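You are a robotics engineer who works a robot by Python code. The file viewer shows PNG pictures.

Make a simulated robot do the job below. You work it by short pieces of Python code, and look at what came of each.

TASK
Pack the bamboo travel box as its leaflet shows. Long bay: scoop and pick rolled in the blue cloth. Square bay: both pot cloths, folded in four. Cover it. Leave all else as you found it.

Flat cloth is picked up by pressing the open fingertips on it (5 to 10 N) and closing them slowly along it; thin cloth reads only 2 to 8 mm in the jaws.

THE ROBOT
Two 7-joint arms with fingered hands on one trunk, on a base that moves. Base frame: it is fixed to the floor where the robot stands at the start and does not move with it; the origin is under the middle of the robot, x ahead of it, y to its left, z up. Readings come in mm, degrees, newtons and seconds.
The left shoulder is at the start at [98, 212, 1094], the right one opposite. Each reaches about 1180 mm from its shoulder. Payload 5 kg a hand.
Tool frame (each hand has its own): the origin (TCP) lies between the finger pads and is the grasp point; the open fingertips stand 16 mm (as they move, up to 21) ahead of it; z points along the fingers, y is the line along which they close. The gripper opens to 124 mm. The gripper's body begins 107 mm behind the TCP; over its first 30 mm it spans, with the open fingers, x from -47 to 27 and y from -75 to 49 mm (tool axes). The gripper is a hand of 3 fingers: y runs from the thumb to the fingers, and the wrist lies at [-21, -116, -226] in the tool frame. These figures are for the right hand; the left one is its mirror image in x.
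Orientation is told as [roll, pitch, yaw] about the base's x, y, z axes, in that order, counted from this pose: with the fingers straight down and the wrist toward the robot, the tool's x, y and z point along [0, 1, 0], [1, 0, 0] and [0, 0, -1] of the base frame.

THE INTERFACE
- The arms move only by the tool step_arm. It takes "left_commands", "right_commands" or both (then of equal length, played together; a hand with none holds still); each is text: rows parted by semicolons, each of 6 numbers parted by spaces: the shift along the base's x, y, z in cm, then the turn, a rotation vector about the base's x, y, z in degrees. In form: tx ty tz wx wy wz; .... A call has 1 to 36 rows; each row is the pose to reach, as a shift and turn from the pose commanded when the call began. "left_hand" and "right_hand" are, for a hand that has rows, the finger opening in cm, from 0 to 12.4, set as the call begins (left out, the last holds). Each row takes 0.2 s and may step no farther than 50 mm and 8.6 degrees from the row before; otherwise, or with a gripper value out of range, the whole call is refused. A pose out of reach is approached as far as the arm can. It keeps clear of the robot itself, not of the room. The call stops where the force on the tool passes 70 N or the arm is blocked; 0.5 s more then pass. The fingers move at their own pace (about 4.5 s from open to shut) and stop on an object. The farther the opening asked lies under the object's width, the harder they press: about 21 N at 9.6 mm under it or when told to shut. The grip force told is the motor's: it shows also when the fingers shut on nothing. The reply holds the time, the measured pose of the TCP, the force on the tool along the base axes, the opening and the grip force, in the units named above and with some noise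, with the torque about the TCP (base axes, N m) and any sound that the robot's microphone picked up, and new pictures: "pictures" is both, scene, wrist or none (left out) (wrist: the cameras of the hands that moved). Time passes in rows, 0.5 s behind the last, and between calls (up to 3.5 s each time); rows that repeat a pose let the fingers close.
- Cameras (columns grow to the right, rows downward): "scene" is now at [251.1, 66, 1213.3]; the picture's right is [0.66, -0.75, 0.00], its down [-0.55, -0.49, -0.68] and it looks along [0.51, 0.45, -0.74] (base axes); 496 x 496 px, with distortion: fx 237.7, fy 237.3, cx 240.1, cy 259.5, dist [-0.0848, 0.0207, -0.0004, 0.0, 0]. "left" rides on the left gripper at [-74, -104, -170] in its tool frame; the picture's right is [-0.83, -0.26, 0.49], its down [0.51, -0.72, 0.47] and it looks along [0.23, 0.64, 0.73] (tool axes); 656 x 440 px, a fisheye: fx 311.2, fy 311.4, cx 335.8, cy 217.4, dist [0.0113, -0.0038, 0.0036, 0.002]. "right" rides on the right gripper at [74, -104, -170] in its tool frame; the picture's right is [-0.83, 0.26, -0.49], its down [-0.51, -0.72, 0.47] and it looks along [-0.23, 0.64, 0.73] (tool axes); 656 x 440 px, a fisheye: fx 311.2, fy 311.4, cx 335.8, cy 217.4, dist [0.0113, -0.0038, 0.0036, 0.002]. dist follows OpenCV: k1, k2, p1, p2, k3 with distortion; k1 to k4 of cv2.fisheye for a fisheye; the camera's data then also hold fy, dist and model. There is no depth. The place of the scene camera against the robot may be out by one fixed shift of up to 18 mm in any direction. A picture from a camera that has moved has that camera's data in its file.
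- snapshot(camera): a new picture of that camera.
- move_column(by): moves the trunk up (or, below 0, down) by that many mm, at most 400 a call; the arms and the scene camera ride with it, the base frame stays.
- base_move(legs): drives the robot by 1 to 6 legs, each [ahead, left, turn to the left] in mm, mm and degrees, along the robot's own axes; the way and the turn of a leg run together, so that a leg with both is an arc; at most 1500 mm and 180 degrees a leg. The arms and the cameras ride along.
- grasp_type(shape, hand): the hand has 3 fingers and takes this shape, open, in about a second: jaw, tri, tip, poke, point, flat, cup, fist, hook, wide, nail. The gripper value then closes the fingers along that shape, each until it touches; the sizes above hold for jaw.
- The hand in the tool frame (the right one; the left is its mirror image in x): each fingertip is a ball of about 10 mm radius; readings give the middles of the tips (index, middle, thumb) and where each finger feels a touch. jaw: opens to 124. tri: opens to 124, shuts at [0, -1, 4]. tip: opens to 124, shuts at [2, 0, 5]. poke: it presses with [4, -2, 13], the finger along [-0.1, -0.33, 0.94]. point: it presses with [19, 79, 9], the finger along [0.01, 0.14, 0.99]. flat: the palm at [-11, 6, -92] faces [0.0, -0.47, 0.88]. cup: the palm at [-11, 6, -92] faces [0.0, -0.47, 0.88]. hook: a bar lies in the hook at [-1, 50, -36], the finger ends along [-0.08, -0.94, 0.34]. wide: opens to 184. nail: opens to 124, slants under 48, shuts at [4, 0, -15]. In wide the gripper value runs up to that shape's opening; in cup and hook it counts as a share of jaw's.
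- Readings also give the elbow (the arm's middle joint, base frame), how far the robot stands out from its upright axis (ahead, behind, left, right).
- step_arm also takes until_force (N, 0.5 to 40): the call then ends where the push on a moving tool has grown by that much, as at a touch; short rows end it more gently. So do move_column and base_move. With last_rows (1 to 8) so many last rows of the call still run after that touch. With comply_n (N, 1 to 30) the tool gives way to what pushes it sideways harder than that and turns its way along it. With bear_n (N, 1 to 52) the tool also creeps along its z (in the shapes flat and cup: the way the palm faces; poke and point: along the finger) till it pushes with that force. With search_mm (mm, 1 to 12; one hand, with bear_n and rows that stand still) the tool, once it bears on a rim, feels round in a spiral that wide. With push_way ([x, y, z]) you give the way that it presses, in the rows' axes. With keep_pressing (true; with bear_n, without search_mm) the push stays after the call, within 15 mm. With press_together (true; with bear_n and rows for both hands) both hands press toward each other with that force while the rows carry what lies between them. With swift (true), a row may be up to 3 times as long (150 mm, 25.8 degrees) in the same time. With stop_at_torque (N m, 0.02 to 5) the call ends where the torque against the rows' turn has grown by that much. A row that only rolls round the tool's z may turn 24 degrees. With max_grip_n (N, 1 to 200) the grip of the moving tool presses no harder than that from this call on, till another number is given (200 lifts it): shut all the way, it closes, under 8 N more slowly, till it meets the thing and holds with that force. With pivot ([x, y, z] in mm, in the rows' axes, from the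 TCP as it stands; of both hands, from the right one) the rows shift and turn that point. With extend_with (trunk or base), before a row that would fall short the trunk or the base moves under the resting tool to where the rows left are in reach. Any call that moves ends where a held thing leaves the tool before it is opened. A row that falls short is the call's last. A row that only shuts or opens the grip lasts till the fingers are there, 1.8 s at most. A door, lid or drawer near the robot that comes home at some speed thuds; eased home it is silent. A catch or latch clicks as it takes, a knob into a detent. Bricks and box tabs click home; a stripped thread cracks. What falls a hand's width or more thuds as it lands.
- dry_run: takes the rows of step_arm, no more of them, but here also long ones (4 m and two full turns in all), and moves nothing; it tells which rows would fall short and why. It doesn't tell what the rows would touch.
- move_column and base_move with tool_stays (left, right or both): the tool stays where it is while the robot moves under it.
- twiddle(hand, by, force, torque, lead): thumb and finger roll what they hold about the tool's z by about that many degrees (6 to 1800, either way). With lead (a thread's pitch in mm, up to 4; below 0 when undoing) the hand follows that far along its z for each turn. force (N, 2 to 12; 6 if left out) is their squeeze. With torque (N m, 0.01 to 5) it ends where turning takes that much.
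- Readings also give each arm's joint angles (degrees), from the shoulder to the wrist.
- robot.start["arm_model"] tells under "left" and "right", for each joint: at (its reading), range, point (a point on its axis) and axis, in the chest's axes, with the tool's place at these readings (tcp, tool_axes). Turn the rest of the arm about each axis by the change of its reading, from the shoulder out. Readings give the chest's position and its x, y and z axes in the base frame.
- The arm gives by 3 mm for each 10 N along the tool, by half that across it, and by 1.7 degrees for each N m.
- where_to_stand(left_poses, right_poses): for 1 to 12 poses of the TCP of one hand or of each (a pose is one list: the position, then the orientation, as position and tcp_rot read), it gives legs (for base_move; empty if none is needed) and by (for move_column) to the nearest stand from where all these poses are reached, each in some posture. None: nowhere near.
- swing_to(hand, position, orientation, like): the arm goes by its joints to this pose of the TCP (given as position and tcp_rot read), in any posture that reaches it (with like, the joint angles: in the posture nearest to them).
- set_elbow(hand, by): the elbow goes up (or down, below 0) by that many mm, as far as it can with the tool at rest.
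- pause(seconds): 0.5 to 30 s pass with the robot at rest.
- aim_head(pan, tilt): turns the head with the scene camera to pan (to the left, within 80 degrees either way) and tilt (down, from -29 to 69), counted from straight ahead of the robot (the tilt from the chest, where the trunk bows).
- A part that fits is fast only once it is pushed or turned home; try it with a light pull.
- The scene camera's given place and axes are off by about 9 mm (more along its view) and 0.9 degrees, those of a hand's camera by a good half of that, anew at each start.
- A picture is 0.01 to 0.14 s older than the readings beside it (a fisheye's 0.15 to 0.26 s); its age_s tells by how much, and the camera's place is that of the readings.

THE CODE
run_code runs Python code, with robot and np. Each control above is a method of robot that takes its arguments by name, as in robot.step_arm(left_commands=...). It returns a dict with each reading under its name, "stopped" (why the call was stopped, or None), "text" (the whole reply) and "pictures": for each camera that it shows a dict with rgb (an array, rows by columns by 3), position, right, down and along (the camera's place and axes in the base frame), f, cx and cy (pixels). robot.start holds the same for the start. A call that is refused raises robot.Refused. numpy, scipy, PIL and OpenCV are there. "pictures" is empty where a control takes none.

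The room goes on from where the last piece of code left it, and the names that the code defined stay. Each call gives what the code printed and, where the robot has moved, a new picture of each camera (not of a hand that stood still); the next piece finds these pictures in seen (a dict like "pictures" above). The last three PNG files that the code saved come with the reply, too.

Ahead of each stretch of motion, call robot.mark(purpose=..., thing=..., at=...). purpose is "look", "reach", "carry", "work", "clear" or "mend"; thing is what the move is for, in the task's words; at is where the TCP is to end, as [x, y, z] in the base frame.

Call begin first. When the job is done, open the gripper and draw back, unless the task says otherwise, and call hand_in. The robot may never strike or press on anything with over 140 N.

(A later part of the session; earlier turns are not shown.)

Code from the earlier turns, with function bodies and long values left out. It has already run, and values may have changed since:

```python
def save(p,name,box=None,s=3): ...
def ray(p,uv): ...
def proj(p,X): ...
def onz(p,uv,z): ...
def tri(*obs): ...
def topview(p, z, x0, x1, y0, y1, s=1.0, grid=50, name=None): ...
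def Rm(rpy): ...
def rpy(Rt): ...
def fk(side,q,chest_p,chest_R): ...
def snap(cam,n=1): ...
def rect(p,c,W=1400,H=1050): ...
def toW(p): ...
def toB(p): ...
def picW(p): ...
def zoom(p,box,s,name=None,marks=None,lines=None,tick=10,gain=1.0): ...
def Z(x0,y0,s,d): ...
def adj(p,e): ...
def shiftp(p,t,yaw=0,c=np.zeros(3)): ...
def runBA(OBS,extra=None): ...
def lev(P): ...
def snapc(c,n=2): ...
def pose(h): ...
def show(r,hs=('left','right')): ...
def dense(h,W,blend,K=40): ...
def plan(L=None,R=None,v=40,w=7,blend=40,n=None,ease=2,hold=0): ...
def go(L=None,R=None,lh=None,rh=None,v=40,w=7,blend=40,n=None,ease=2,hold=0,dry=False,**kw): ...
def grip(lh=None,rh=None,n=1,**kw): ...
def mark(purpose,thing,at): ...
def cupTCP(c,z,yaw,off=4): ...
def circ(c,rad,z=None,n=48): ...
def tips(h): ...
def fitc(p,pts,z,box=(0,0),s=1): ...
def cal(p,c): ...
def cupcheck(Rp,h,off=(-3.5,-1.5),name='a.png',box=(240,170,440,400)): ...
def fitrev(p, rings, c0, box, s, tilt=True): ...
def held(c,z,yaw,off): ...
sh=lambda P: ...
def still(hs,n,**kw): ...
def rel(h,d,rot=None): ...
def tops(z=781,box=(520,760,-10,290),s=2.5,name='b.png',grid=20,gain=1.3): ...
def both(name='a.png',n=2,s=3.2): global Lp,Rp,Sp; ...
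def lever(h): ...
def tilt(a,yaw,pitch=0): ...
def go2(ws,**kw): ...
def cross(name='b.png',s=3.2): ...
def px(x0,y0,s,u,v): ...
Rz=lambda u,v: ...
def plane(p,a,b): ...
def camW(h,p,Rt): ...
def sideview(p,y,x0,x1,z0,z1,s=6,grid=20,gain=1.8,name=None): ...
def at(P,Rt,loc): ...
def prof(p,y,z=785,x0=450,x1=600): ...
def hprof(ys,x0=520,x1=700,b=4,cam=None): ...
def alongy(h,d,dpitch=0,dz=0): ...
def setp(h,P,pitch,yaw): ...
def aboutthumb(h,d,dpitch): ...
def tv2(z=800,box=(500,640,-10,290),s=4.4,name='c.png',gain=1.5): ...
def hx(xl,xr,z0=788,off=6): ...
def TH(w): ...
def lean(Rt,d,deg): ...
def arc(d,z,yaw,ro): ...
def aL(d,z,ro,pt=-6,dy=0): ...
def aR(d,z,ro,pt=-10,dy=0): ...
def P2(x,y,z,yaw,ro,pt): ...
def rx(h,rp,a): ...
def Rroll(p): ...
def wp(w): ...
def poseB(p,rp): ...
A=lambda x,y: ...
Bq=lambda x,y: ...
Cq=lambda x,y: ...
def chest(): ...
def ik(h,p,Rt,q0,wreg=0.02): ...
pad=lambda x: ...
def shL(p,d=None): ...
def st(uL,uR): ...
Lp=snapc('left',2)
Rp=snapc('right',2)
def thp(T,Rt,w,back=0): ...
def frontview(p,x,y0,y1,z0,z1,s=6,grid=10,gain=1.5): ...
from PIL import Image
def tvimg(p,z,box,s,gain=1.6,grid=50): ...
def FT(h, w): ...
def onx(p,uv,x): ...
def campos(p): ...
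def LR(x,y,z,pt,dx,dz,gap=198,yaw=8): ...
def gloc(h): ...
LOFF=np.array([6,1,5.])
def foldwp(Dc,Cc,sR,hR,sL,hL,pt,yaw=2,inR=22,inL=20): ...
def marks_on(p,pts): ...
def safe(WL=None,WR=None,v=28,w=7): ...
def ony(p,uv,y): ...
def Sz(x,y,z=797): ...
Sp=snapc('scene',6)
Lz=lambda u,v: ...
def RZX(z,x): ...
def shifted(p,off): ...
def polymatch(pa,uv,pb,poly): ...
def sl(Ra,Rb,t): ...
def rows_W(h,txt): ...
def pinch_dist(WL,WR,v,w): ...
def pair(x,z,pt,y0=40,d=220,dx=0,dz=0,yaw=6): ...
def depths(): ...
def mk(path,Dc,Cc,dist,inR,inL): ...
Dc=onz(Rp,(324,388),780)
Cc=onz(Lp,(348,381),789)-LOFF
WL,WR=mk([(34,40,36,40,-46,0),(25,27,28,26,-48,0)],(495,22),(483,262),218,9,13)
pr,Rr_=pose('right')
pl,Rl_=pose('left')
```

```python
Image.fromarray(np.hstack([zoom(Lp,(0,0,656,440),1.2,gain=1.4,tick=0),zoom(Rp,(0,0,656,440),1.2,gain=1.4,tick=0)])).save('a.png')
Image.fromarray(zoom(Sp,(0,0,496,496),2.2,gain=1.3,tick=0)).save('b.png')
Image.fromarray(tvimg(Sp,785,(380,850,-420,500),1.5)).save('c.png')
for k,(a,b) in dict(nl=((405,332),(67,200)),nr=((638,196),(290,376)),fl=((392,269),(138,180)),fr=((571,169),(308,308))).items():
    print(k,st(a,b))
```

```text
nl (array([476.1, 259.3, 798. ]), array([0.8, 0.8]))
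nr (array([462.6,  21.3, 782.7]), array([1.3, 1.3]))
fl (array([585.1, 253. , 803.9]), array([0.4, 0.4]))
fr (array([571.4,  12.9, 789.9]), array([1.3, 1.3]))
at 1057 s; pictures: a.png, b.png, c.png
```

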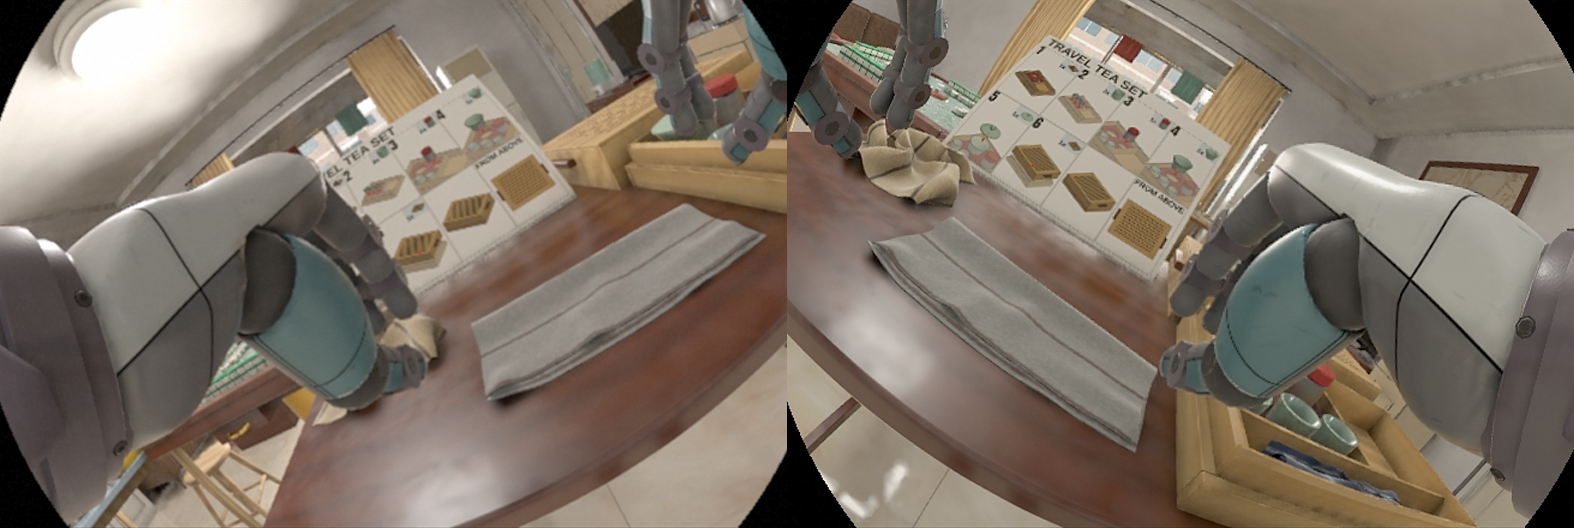

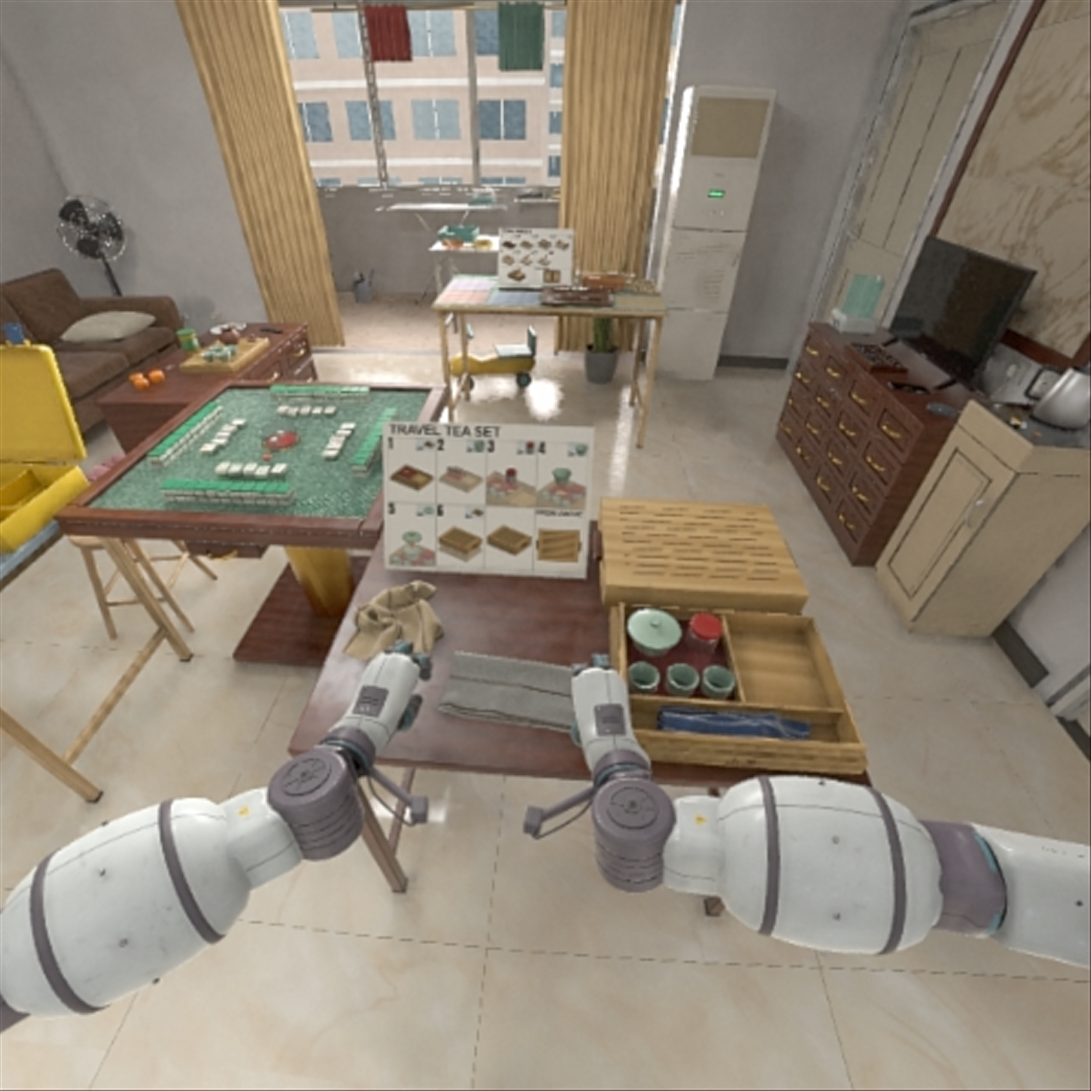

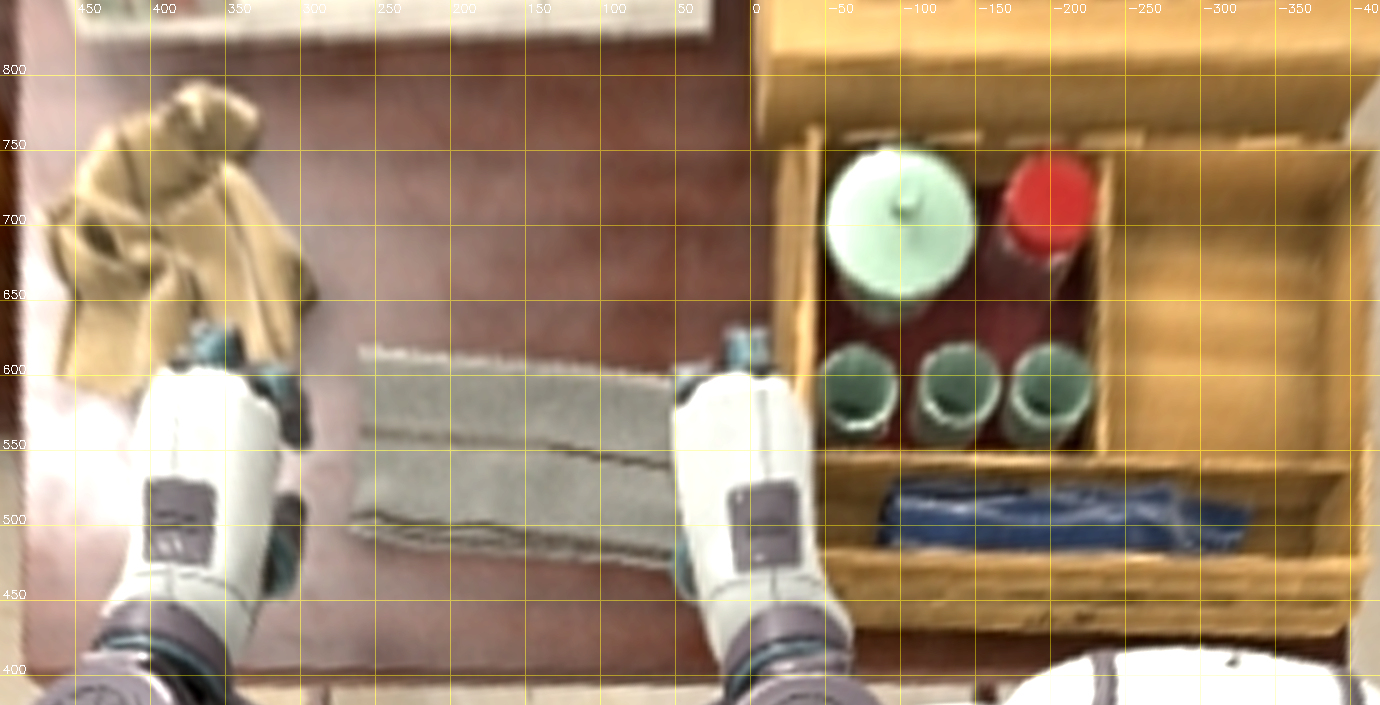

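```python
Image.fromarray(np.hstack([zoom(Lp,(370,240,480,350),7,gain=1.5),zoom(Rp,(50,160,160,270),7,gain=1.5)])).save('a.png')
Image.fromarray(np.hstack([zoom(Lp,(545,135,655,245),7,gain=1.5),zoom(Rp,(230,280,340,390),7,gain=1.5)])).save('b.png')
def simpush(c0,th0,rloc,path,c=70):
    # sticky point contact, ellipsoid limit surface; rloc contact in body frame
    cen=np.array(c0,float); th=np.radians(th0); out=[]
    for a,b in zip(path[:-1],path[1:]):
        for k in range(10):
            dv=(b-a)/10
            Rz=np.array([[np.cos(th),-np.sin(th)],[np.sin(th),np.cos(th)]]); r=Rz@rloc; rp=np.array([-r[1],r[0]])
            A=np.eye(2)+np.outer(rp,rp)/c**2; F=np.linalg.solve(A,dv)
            cen+=F; th+=rp@F/c**2
        Fb=Rz.T@F
        out.append([*cen,np.degrees(th),np.degrees(np.arctan2(Fb[1],-Fb[0]))])
    return np.array(out)
c0=np.array([523.5,136.5]); th0=-3.3
for ins in (25,35):
  rloc=np.array([56,120-ins]); t=np.radians(th0); Rz=np.array([[np.cos(t),-np.sin(t)],[np.sin(t),np.cos(t)]])
  p0=c0+Rz@rloc
  for ic in (50,60,70):
    icr=c0+Rz@np.array([0,-ic]); rr=p0-icr
    ang=np.radians(np.linspace(0,93.3,11)); path=np.array([icr+np.array([[np.cos(a),-np.sin(a)],[np.sin(a),np.cos(a)]])@rr for a in ang])
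    o=simpush(c0,th0,rloc,path); print(ins,ic,'end finger',path[-1].round(),'final',o[-1].round(1),'force angle',o[:,3].round())
```

```text
25 50 end finger [376. 143.] final [469.6  83.1  88.7   7.4] force angle [11. 11. 10. 10. 10.  9.  9.  8.  8.  7.]
25 60 end finger [365. 133.] final [464.6  83.1  94.6  22.4] force angle [ 9. 10. 11. 13. 14. 16. 17. 19. 21. 22.]
25 70 end finger [354. 123.] final [458.6  83.4 100.5  38.8] force angle [ 7. 10. 13. 16. 20. 23. 27. 31. 35. 39.]
35 50 end finger [386. 143.] final [465.4  78.1  84.8  -0.7] force angle [11. 10.  9.  7.  6.  5.  3.  2.  1. -1.]
35 60 end finger [375. 133.] final [461.2  76.9  91.   10.9] force angle [ 9.  9.  9.  9.  9. 10. 10. 10. 11. 11.]
35 70 end finger [364. 123.] final [456.1  76.4  97.2  25.1] force angle [ 6.  8. 10. 12. 14. 16. 18. 20. 23. 25.]
at 1057 s; pictures: a.png, b.png
```

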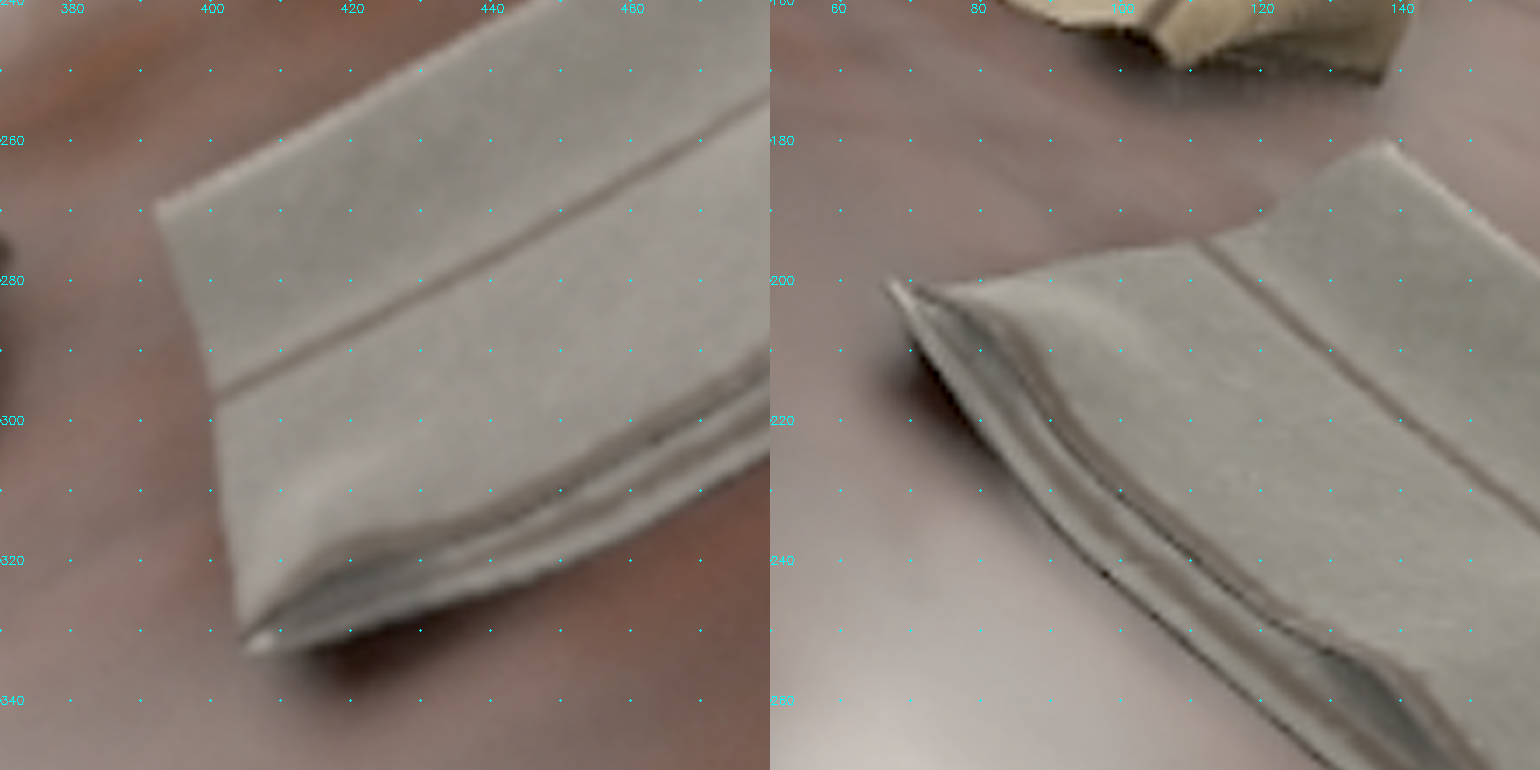

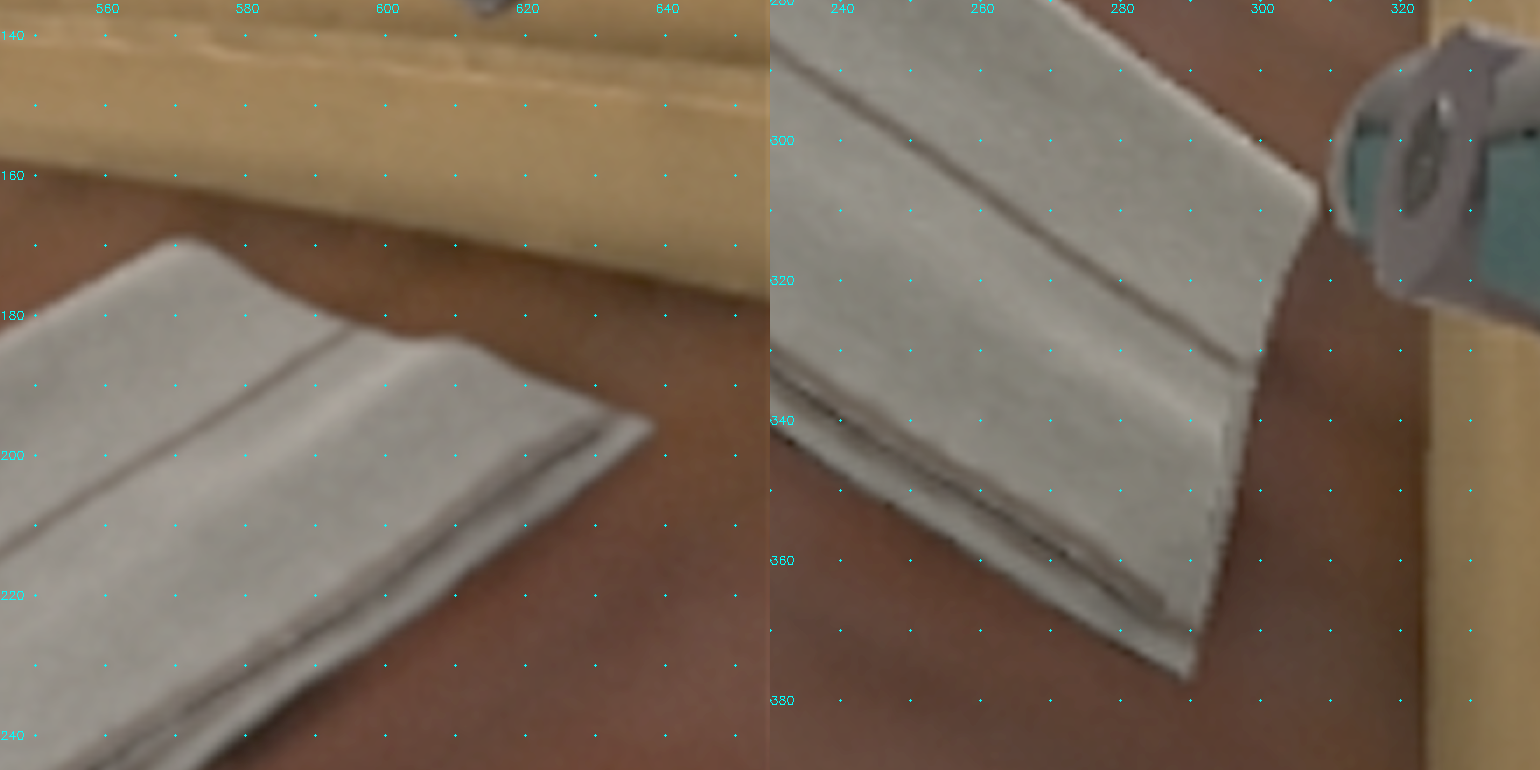

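```python
def R2(d): a=np.radians(d); return np.array([[np.cos(a),-np.sin(a)],[np.sin(a),np.cos(a)]])
def pushpath(c0,th0,th1,rloc,phis,c=70,N=60,sgn=1):
    cen=np.array(c0,float); out=[]; ths=np.linspace(th0,th1,N+1); rloc=np.array(rloc,float)
    for i,th in enumerate(ths):
        out.append([*(cen+R2(th)@(rloc+[10,0])),*cen,th])
        if i==N: break
        ph=np.radians(np.interp(i/N,np.linspace(0,1,len(phis)),phis)); F=np.array([-np.cos(ph),sgn*np.sin(ph)])
        tau=rloc[0]*F[1]-rloc[1]*F[0]; d=np.radians(ths[i+1]-th)
        cen=cen+R2((th+ths[i+1])/2)@F*c*c/tau*d
    return np.array(out)
c0=np.array([526.,136.5])
for ins in (25,35):
  for phis in ([0,0],[20,0,-20],[25,10,-10,-20],[25,-5,-25]):
    o=pushpath(c0,-3.3,90,[57,120-ins],phis); 
    cr=np.array([c[2:4]+R2(c[4])@np.array([-57,-120]) for c in o])
    print(ins,phis,'finger end',o[-1,:2].round(),'centre',o[-1,2:4].round(),'min y of far corner',cr[:,1].min().round())
print(tips('left'),tips('right'))
```

```text
25 [0, 0] finger end [376. 152.] centre [471.  85.] min y of far corner -4.0
25 [20, 0, -20] finger end [386. 152.] centre [481.  85.] min y of far corner 3.0
25 [25, 10, -10, -20] finger end [387. 153.] centre [482.  86.] min y of far corner 5.0
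25 [25, -5, -25] finger end [390. 148.] centre [485.  81.] min y of far corner 3.0
35 [0, 0] finger end [380. 146.] centre [465.  79.] min y of far corner -6.0
35 [20, 0, -20] finger end [391. 146.] centre [476.  79.] min y of far corner 3.0
35 [25, 10, -10, -20] finger end [393. 146.] centre [478.  79.] min y of far corner 5.0
35 [25, -5, -25] finger end [395. 140.] centre [480.  73.] min y of far corner 2.0
[[488.4 272.2 889.3]
 [491.6 295.7 888.3]
 [458.2 282.4 866.9]] [[484.6  46.1 884.7]
 [486.1  22.9 884.7]
 [454.2  35.  861.4]]
at 1057 s; pictures: none, as the robot has not moved
```

```python
PP=pushpath(c0,-3.3,90,[57,95],[25,5,-22])
def IDX(h,w): return np.array([9. if h=='right' else -9., w/2+9, 4.5])
Rpu=Rm([0,18,-12])
a0=np.r_[PP[0,:2]+[14,-2],0]+LOFF*[1,1,0]
WL=[at([a0[0]-25,a0[1]+10,862],Rm([0,2,-10]),IDX('left',70)), at([a0[0]+2,a0[1],828],Rpu,IDX('left',70)), at([a0[0],a0[1],800],Rpu,IDX('left',70))]
WR=[[400,28,872,0,-40,9],[335,15,845,0,-45,14],[325,12,835,0,-45,14]]
print(WL[-1][0],PP[0],PP[-1])
if safe(WL,WR):
    mark('reach','grey pot cloth',WL[-1][0])
    r=go(WL,WR,lh=70,rh=34,v=22,w=6,blend=25)
    print(tips('left'))
    both('a.png',2)
    Image.fromarray(np.hstack([zoom(Lp,(200,60,560,400),2.2,gain=1.4,tick=0),zoom(Rp,(60,40,420,380),2.2,gain=1.4,tick=0)])).save('a.png')
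```

```text
[580.7 243.7 817.9] [598.4 227.5 526.  136.5  -3.3] [385.8 157.2 480.8  90.2  90. ]
L p [580.5 243.7 818.4] rpy [ -0.2  18.1 -12.4] F [ 0.6  0.3 -1. ] T [-8.  8.  2.] w 67.2 g 0.2 elb [ 199.  547. 1095.]
R p [324.8  11.9 835.4] rpy [ -0.4 -45.1  14.3] F [ 1.2 -1.1 -0.9] T [ 9. -5. 31.] w 32.9 g 0.2 elb [  70. -475. 1082.]
t 1060.0 stopped: None ["left joints allow a turn about the tool's z of: [120.0, -160.0]", "right joints allow a turn about the tool's z of: [160.0, -280.0]"]
[[617.9 225.7 799.7]
 [622.8 250.7 799.9]
 [537.1 253.6 829.9]]
at 1060 s; pictures: scene, right, left, a.png
```

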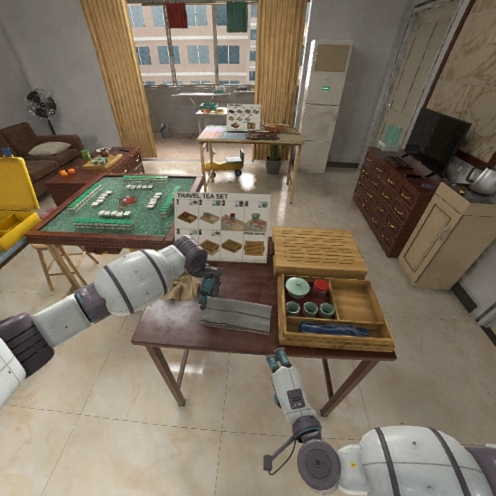

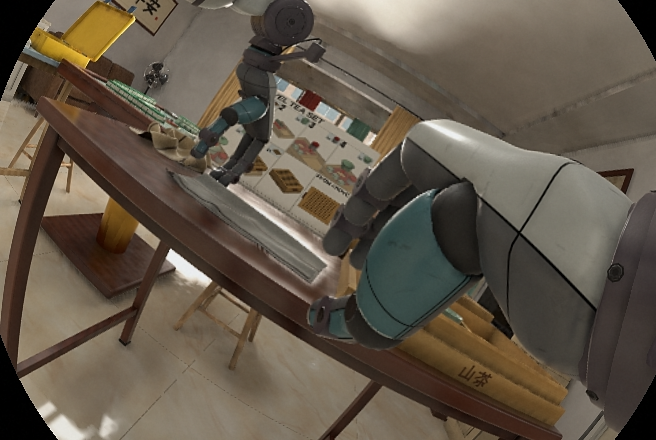

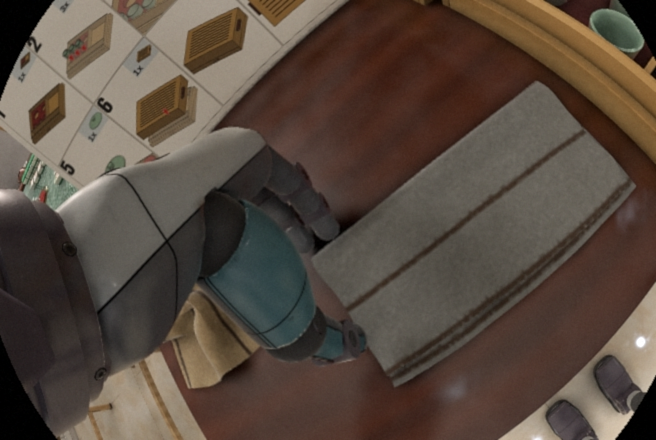

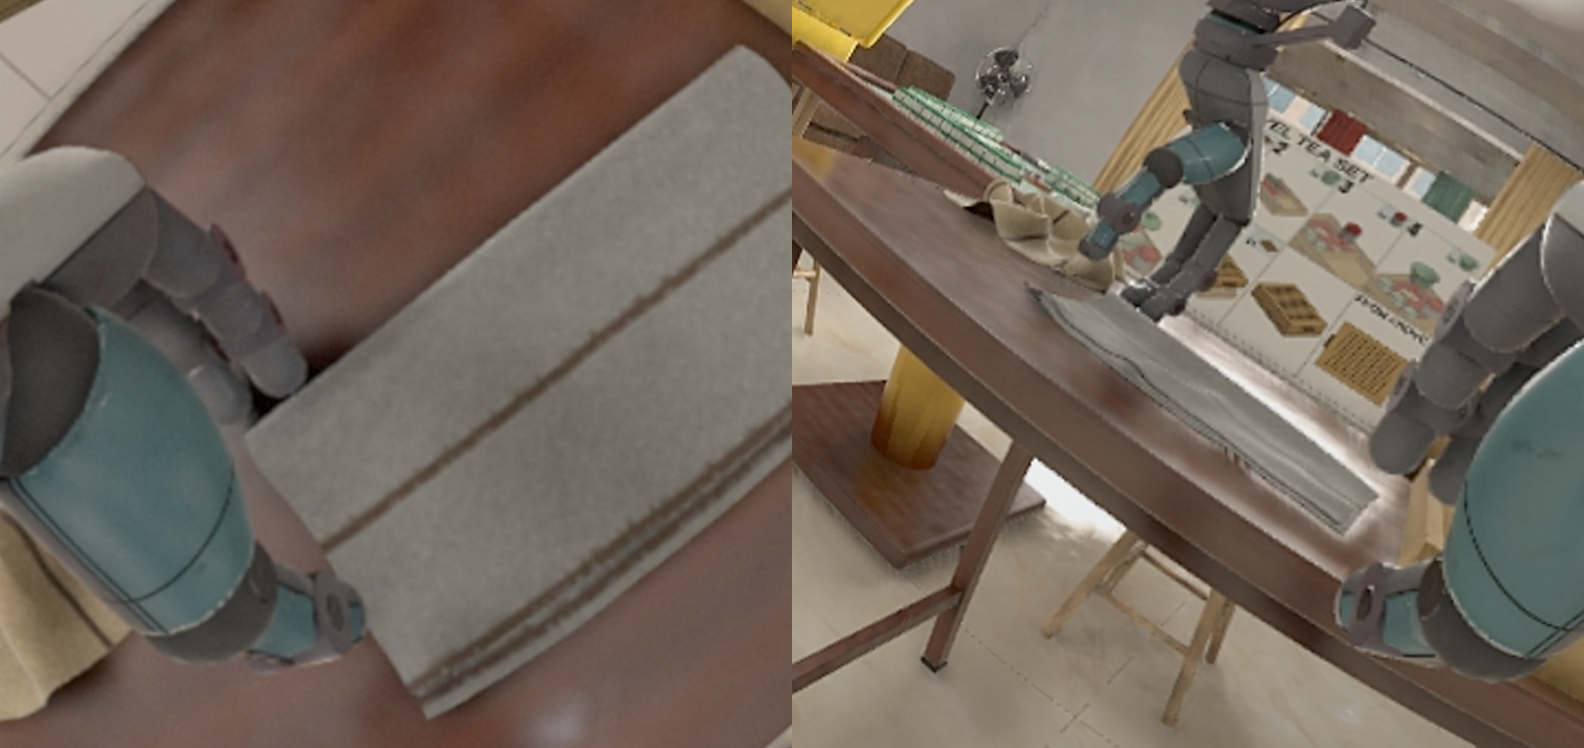

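```python
def pushwp(PP,idx,h,Rts,z,w=67,dxy=(0,0)):
    off=LOFF[:2] if h=='left' else np.zeros(2)
    return [at(np.r_[PP[i,:2]+off+dxy,z],Rt,IDX(h,w)) for i,Rt in zip(idx,Rts)]
idx=[0,6,12,18,24,30]
WL=pushwp(PP,idx,'left',[Rm([0,p_,y_]) for p_,y_ in zip(np.linspace(17,15,6),np.linspace(-12,-6,6))],799)
if safe(WL,None):
    mark('work','grey pot cloth',WL[-1][0])
    r=go(WL,None,v=12,w=6,blend=12)
    print(tips('left'),PP[30])
    both('a.png',2)
    Image.fromarray(np.hstack([tvimg(shL(Lp),785,(350,700,-40,320),2),tvimg(Sp,785,(350,700,-40,320),2)])).save('a.png')
```

```text
L p [442.2 262.5 814. ] rpy [ 0.2 14.7 -5.9] F [ 0.8  0.3 -0.5] T [-10.   8.   0.] w 67.2 g 0.1 elb [ 104.  625. 1094.]
t 1063.5 stopped: None ["left joints allow a turn about the tool's z of: [210.0, -120.0]"]
[[482.4 248.7 797.6]
 [484.5 274.1 798. ]
 [397.4 267.5 822.8]] [474.1 248.3 490.6 133.2  43.4]
at 1064 s; pictures: scene, left, a.png
```

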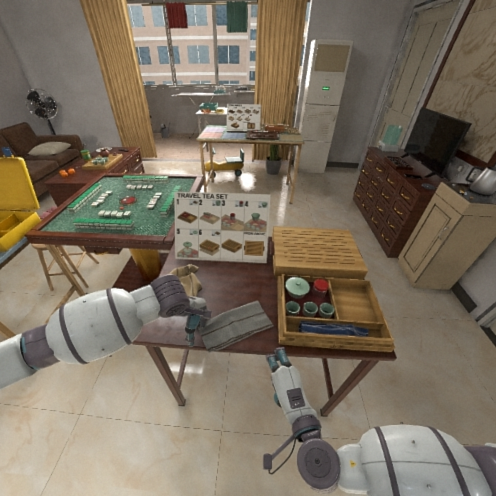

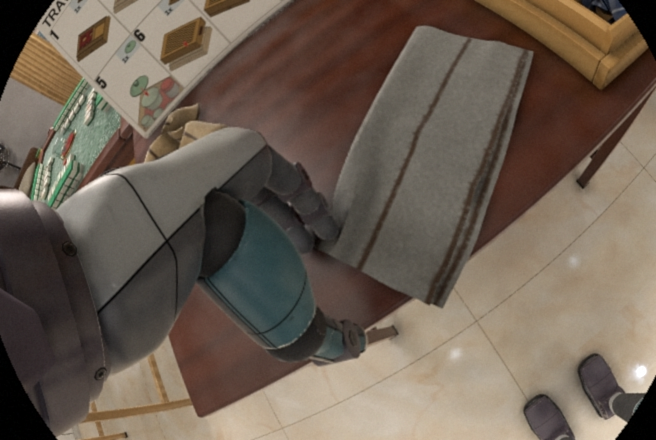

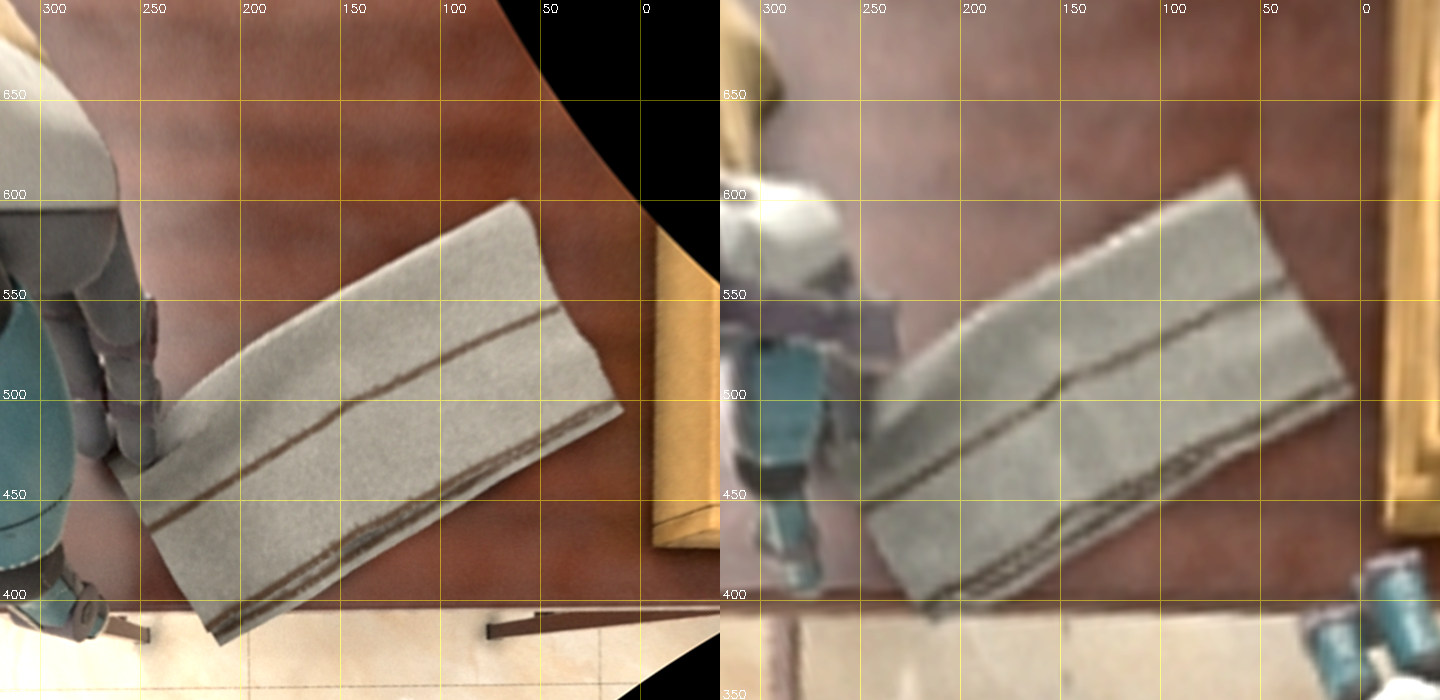

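```python
Image.fromarray(np.hstack([zoom(Lp,(280,150,460,330),4.3,gain=1.6,marks=list(tips('left'))),zoom(Rp,(90,130,270,310),4.3,gain=1.6,marks=list(tips('left')-LOFF))])).save('a.png')
```

```text
at 1064 s; pictures: a.png
```

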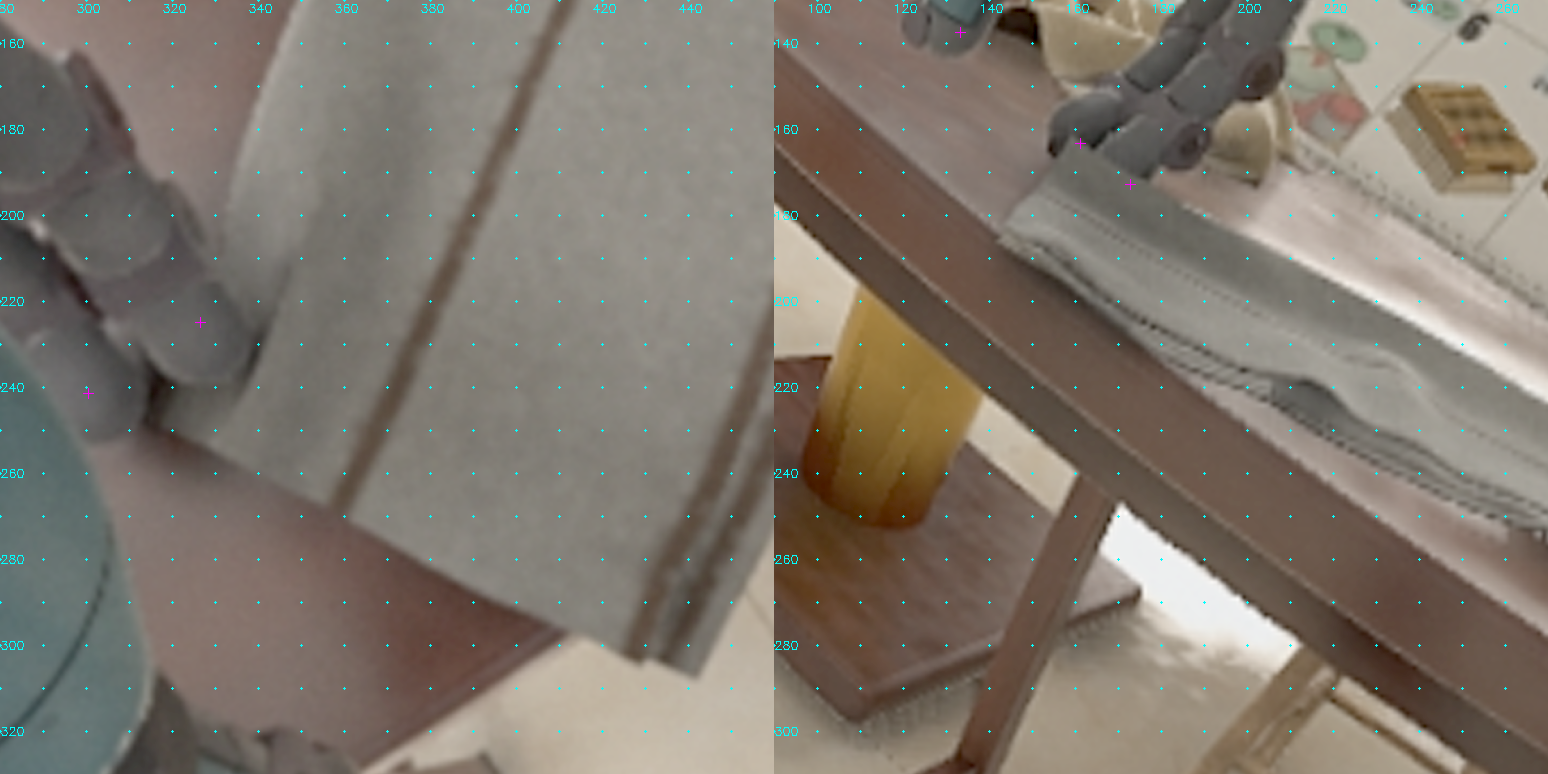

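```python
pth=PP[:31,:2]
for c in (60,70,80,90):
    i0=4
    rl=R2(3.3)@(pth[i0]-c0)
    print(c,rl.round(),simpush(c0,-3.3,rl,pth[i0:],c)[-1].round(1))
for c in (70,80):
  for phis in ([0,0],[0,-20],[-10,-30],[-20,-35]):
    o=pushpath([486,138.5],30.3,90,[37,99],phis,c=c)
    cr=np.array([c_[2:4]+R2(c_[4])@np.array([-57,-120]) for c_ in o])
    print(c,phis,'finger',o[[0,20,40,60],:2].round().tolist(),'centre',o[-1,2:4].round(),'miny',cr[:,1].min().round())
```

```text
60 [ 52. 103.] [502.5 136.1  40.8  17.4]
70 [ 52. 103.] [496.2 134.7  37.6   8. ]
80 [ 52. 103.] [489.8 133.6  34.4   2.2]
90 [ 52. 103.] [483.6 133.   31.3  -1.6]
70 [0, 0] finger [[477.0, 248.0], [427.0, 227.0], [387.0, 191.0], [362.0, 143.0]] centre [461.  96.] miny 5.0
70 [0, -20] finger [[477.0, 248.0], [427.0, 226.0], [390.0, 187.0], [370.0, 136.0]] centre [469.  89.] miny 5.0
70 [-10, -30] finger [[477.0, 248.0], [429.0, 223.0], [394.0, 180.0], [379.0, 127.0]] centre [478.  80.] miny 2.0
70 [-20, -35] finger [[477.0, 248.0], [430.0, 219.0], [398.0, 173.0], [386.0, 118.0]] centre [485.  71.] miny -2.0
80 [0, 0] finger [[477.0, 248.0], [423.0, 224.0], [381.0, 183.0], [355.0, 130.0]] centre [454.  83.] miny 3.0
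80 [0, -20] finger [[477.0, 248.0], [424.0, 222.0], [384.0, 178.0], [365.0, 121.0]] centre [464.  74.] miny 2.0
80 [-10, -30] finger [[477.0, 248.0], [425.0, 218.0], [389.0, 169.0], [376.0, 109.0]] centre [475.  62.] miny -4.0
80 [-20, -35] finger [[477.0, 248.0], [427.0, 213.0], [395.0, 160.0], [386.0, 97.0]] centre [485.  50.] miny -12.0
at 1064 s; pictures: none, as the robot has not moved
```

```python
PP=pushpath([486,138.5],30.3,90,[37,99],[-12,-22,-25],c=83)
print(PP[::10].round(0))
idx=[8,16,24,32,38]
WL=pushwp(PP,idx,'left',[Rm([0,p_,y_]) for p_,y_ in zip(np.linspace(14,11,5),np.linspace(-3,8,5))],798.5,dxy=(-1,0))
if safe(WL,None):
    mark('work','grey pot cloth',WL[-1][0])
    r=go(WL,None,v=11,w=6,blend=12)
    print(tips('left'),PP[38])
    both('a.png',2)
    Image.fromarray(np.hstack([tvimg(shL(Lp),785,(300,650,-40,320),2),tvimg(Sp,785,(300,650,-40,320),2)])).save('a.png')
    Image.fromarray(zoom(Rp,(90,130,380,350),4,gain=1.6,tick=0)).save('b.png')
```

```text
[[477. 248. 486. 138.  30.]
 [449. 234. 477. 128.  40.]
 [424. 215. 470. 116.  50.]
 [404. 191. 467. 101.  60.]
 [389. 164. 466.  86.  70.]
 [379. 134. 468.  70.  80.]
 [375. 102. 474.  55.  90.]]
L p [354.7 173.3 811. ] rpy [-0.  11.2  8.2] F [ 0.6  0.4 -0.8] T [-8.  8. -1.] w 67.2 g 0.1 elb [  82.  579. 1032.]
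t 1066.7 stopped: None ["left joints allow a turn about the tool's z of: [250.0, -80.0]"]
[[398.  169.9 797.2]
 [393.8 195.  797.4]
 [309.6 167.1 817.1]] [391.5 169.5 465.9  89.   68.1]
at 1067 s; pictures: scene, left, a.png, b.png
```

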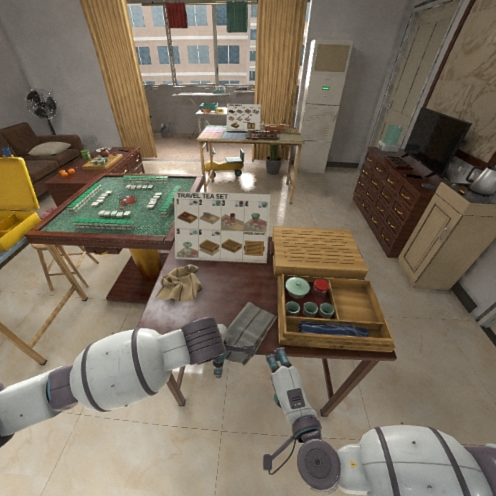

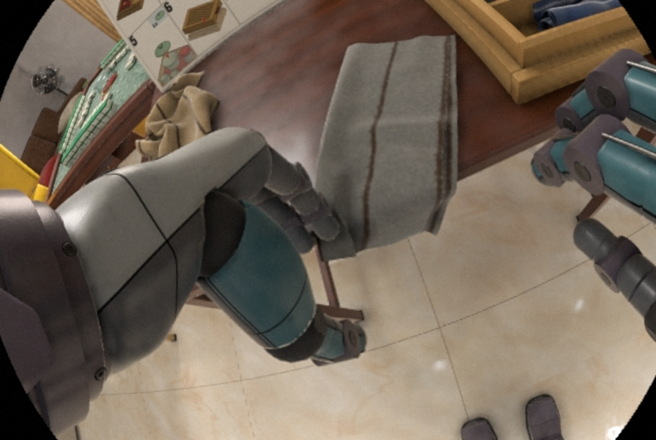

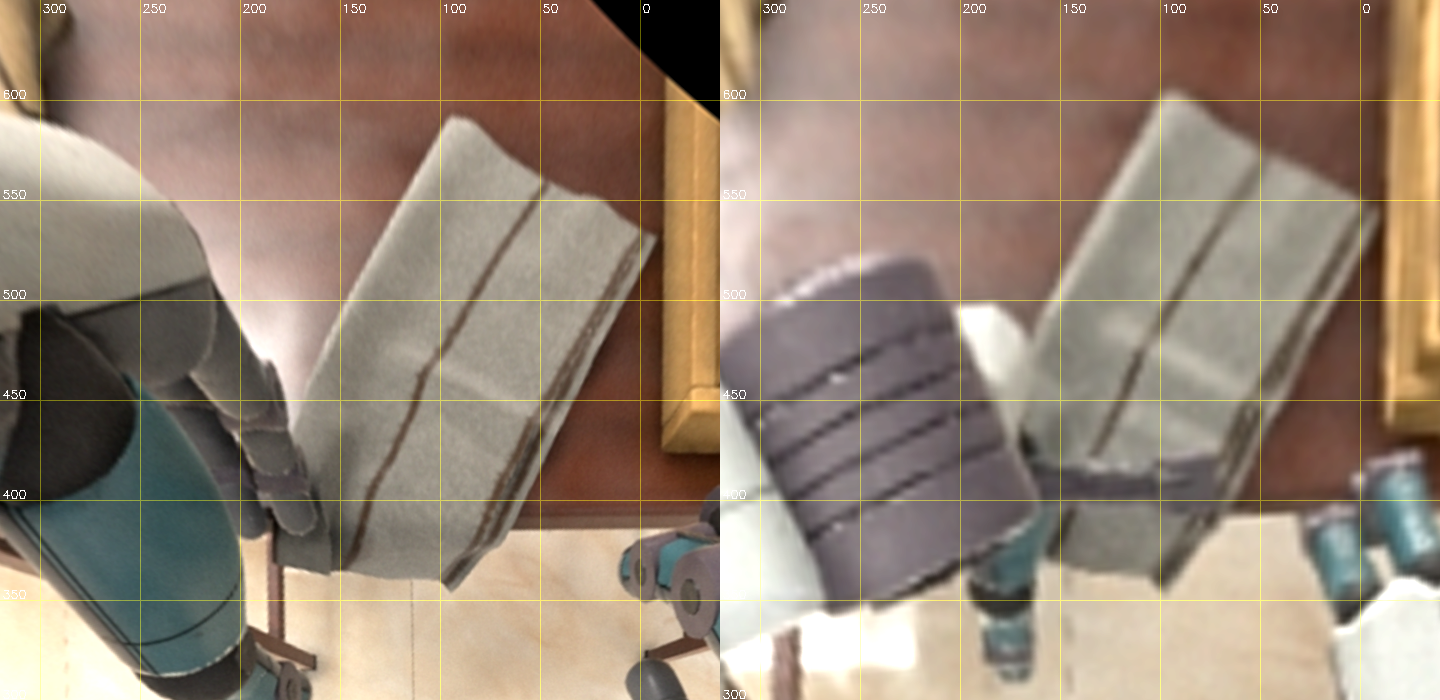

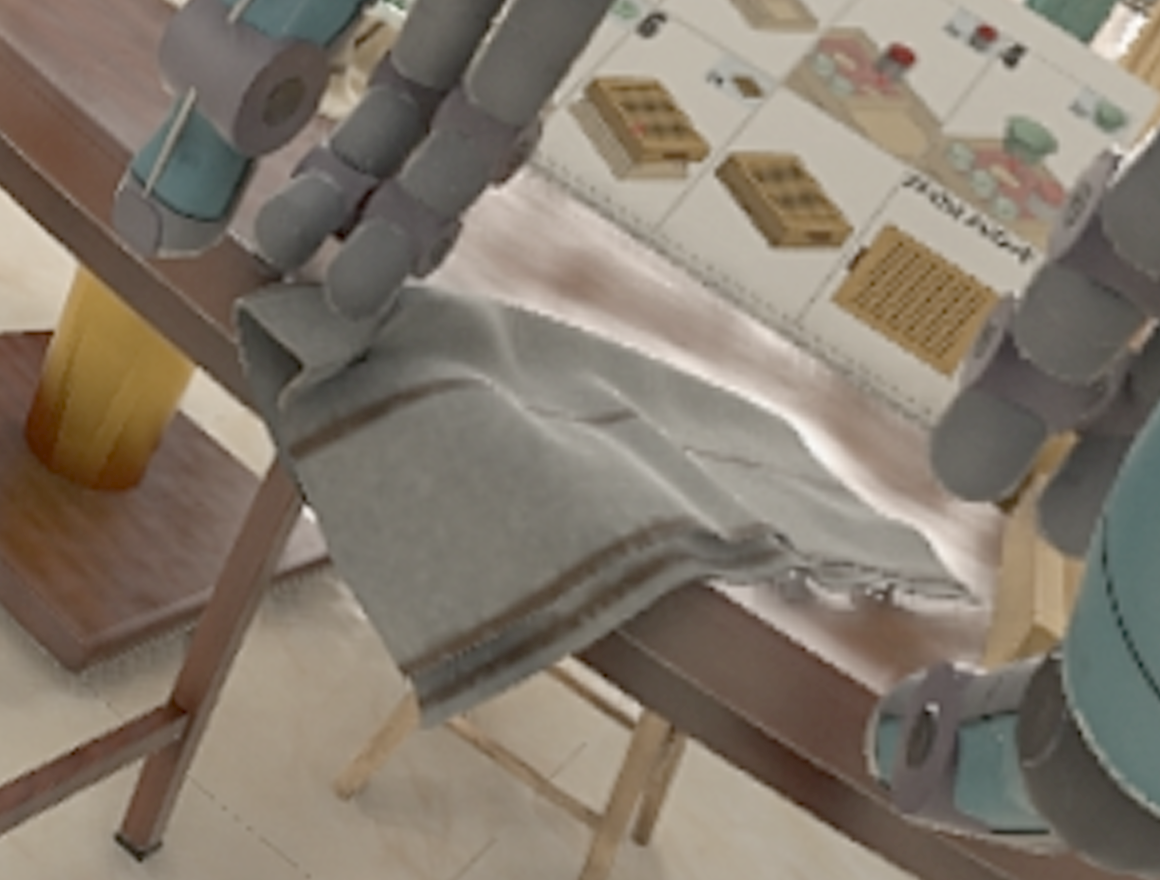

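```python
Image.fromarray(np.hstack([zoom(Lp,(305,140,475,290),4.5,gain=1.6),zoom(Rp,(130,180,300,330),4.5,gain=1.6)])).save('a.png')
for k,(a,b) in dict(hl=((437,233),(196,311)),hu=((427,231),(190,298)),f=((322,256),(149,206)),s=((366,248),(163,244))).items():
    print(k,st(a,b))
```

```text
hl (array([375.7,  97.6, 717.2]), array([2.8, 2.8]))
hu (array([378.2, 107.3, 724.2]), array([5., 5.]))
f (array([374.7, 190.1, 775.6]), array([4.1, 4.1]))
s (array([375.2, 157.9, 753.7]), array([3.7, 3.7]))
at 1067 s; pictures: a.png
```

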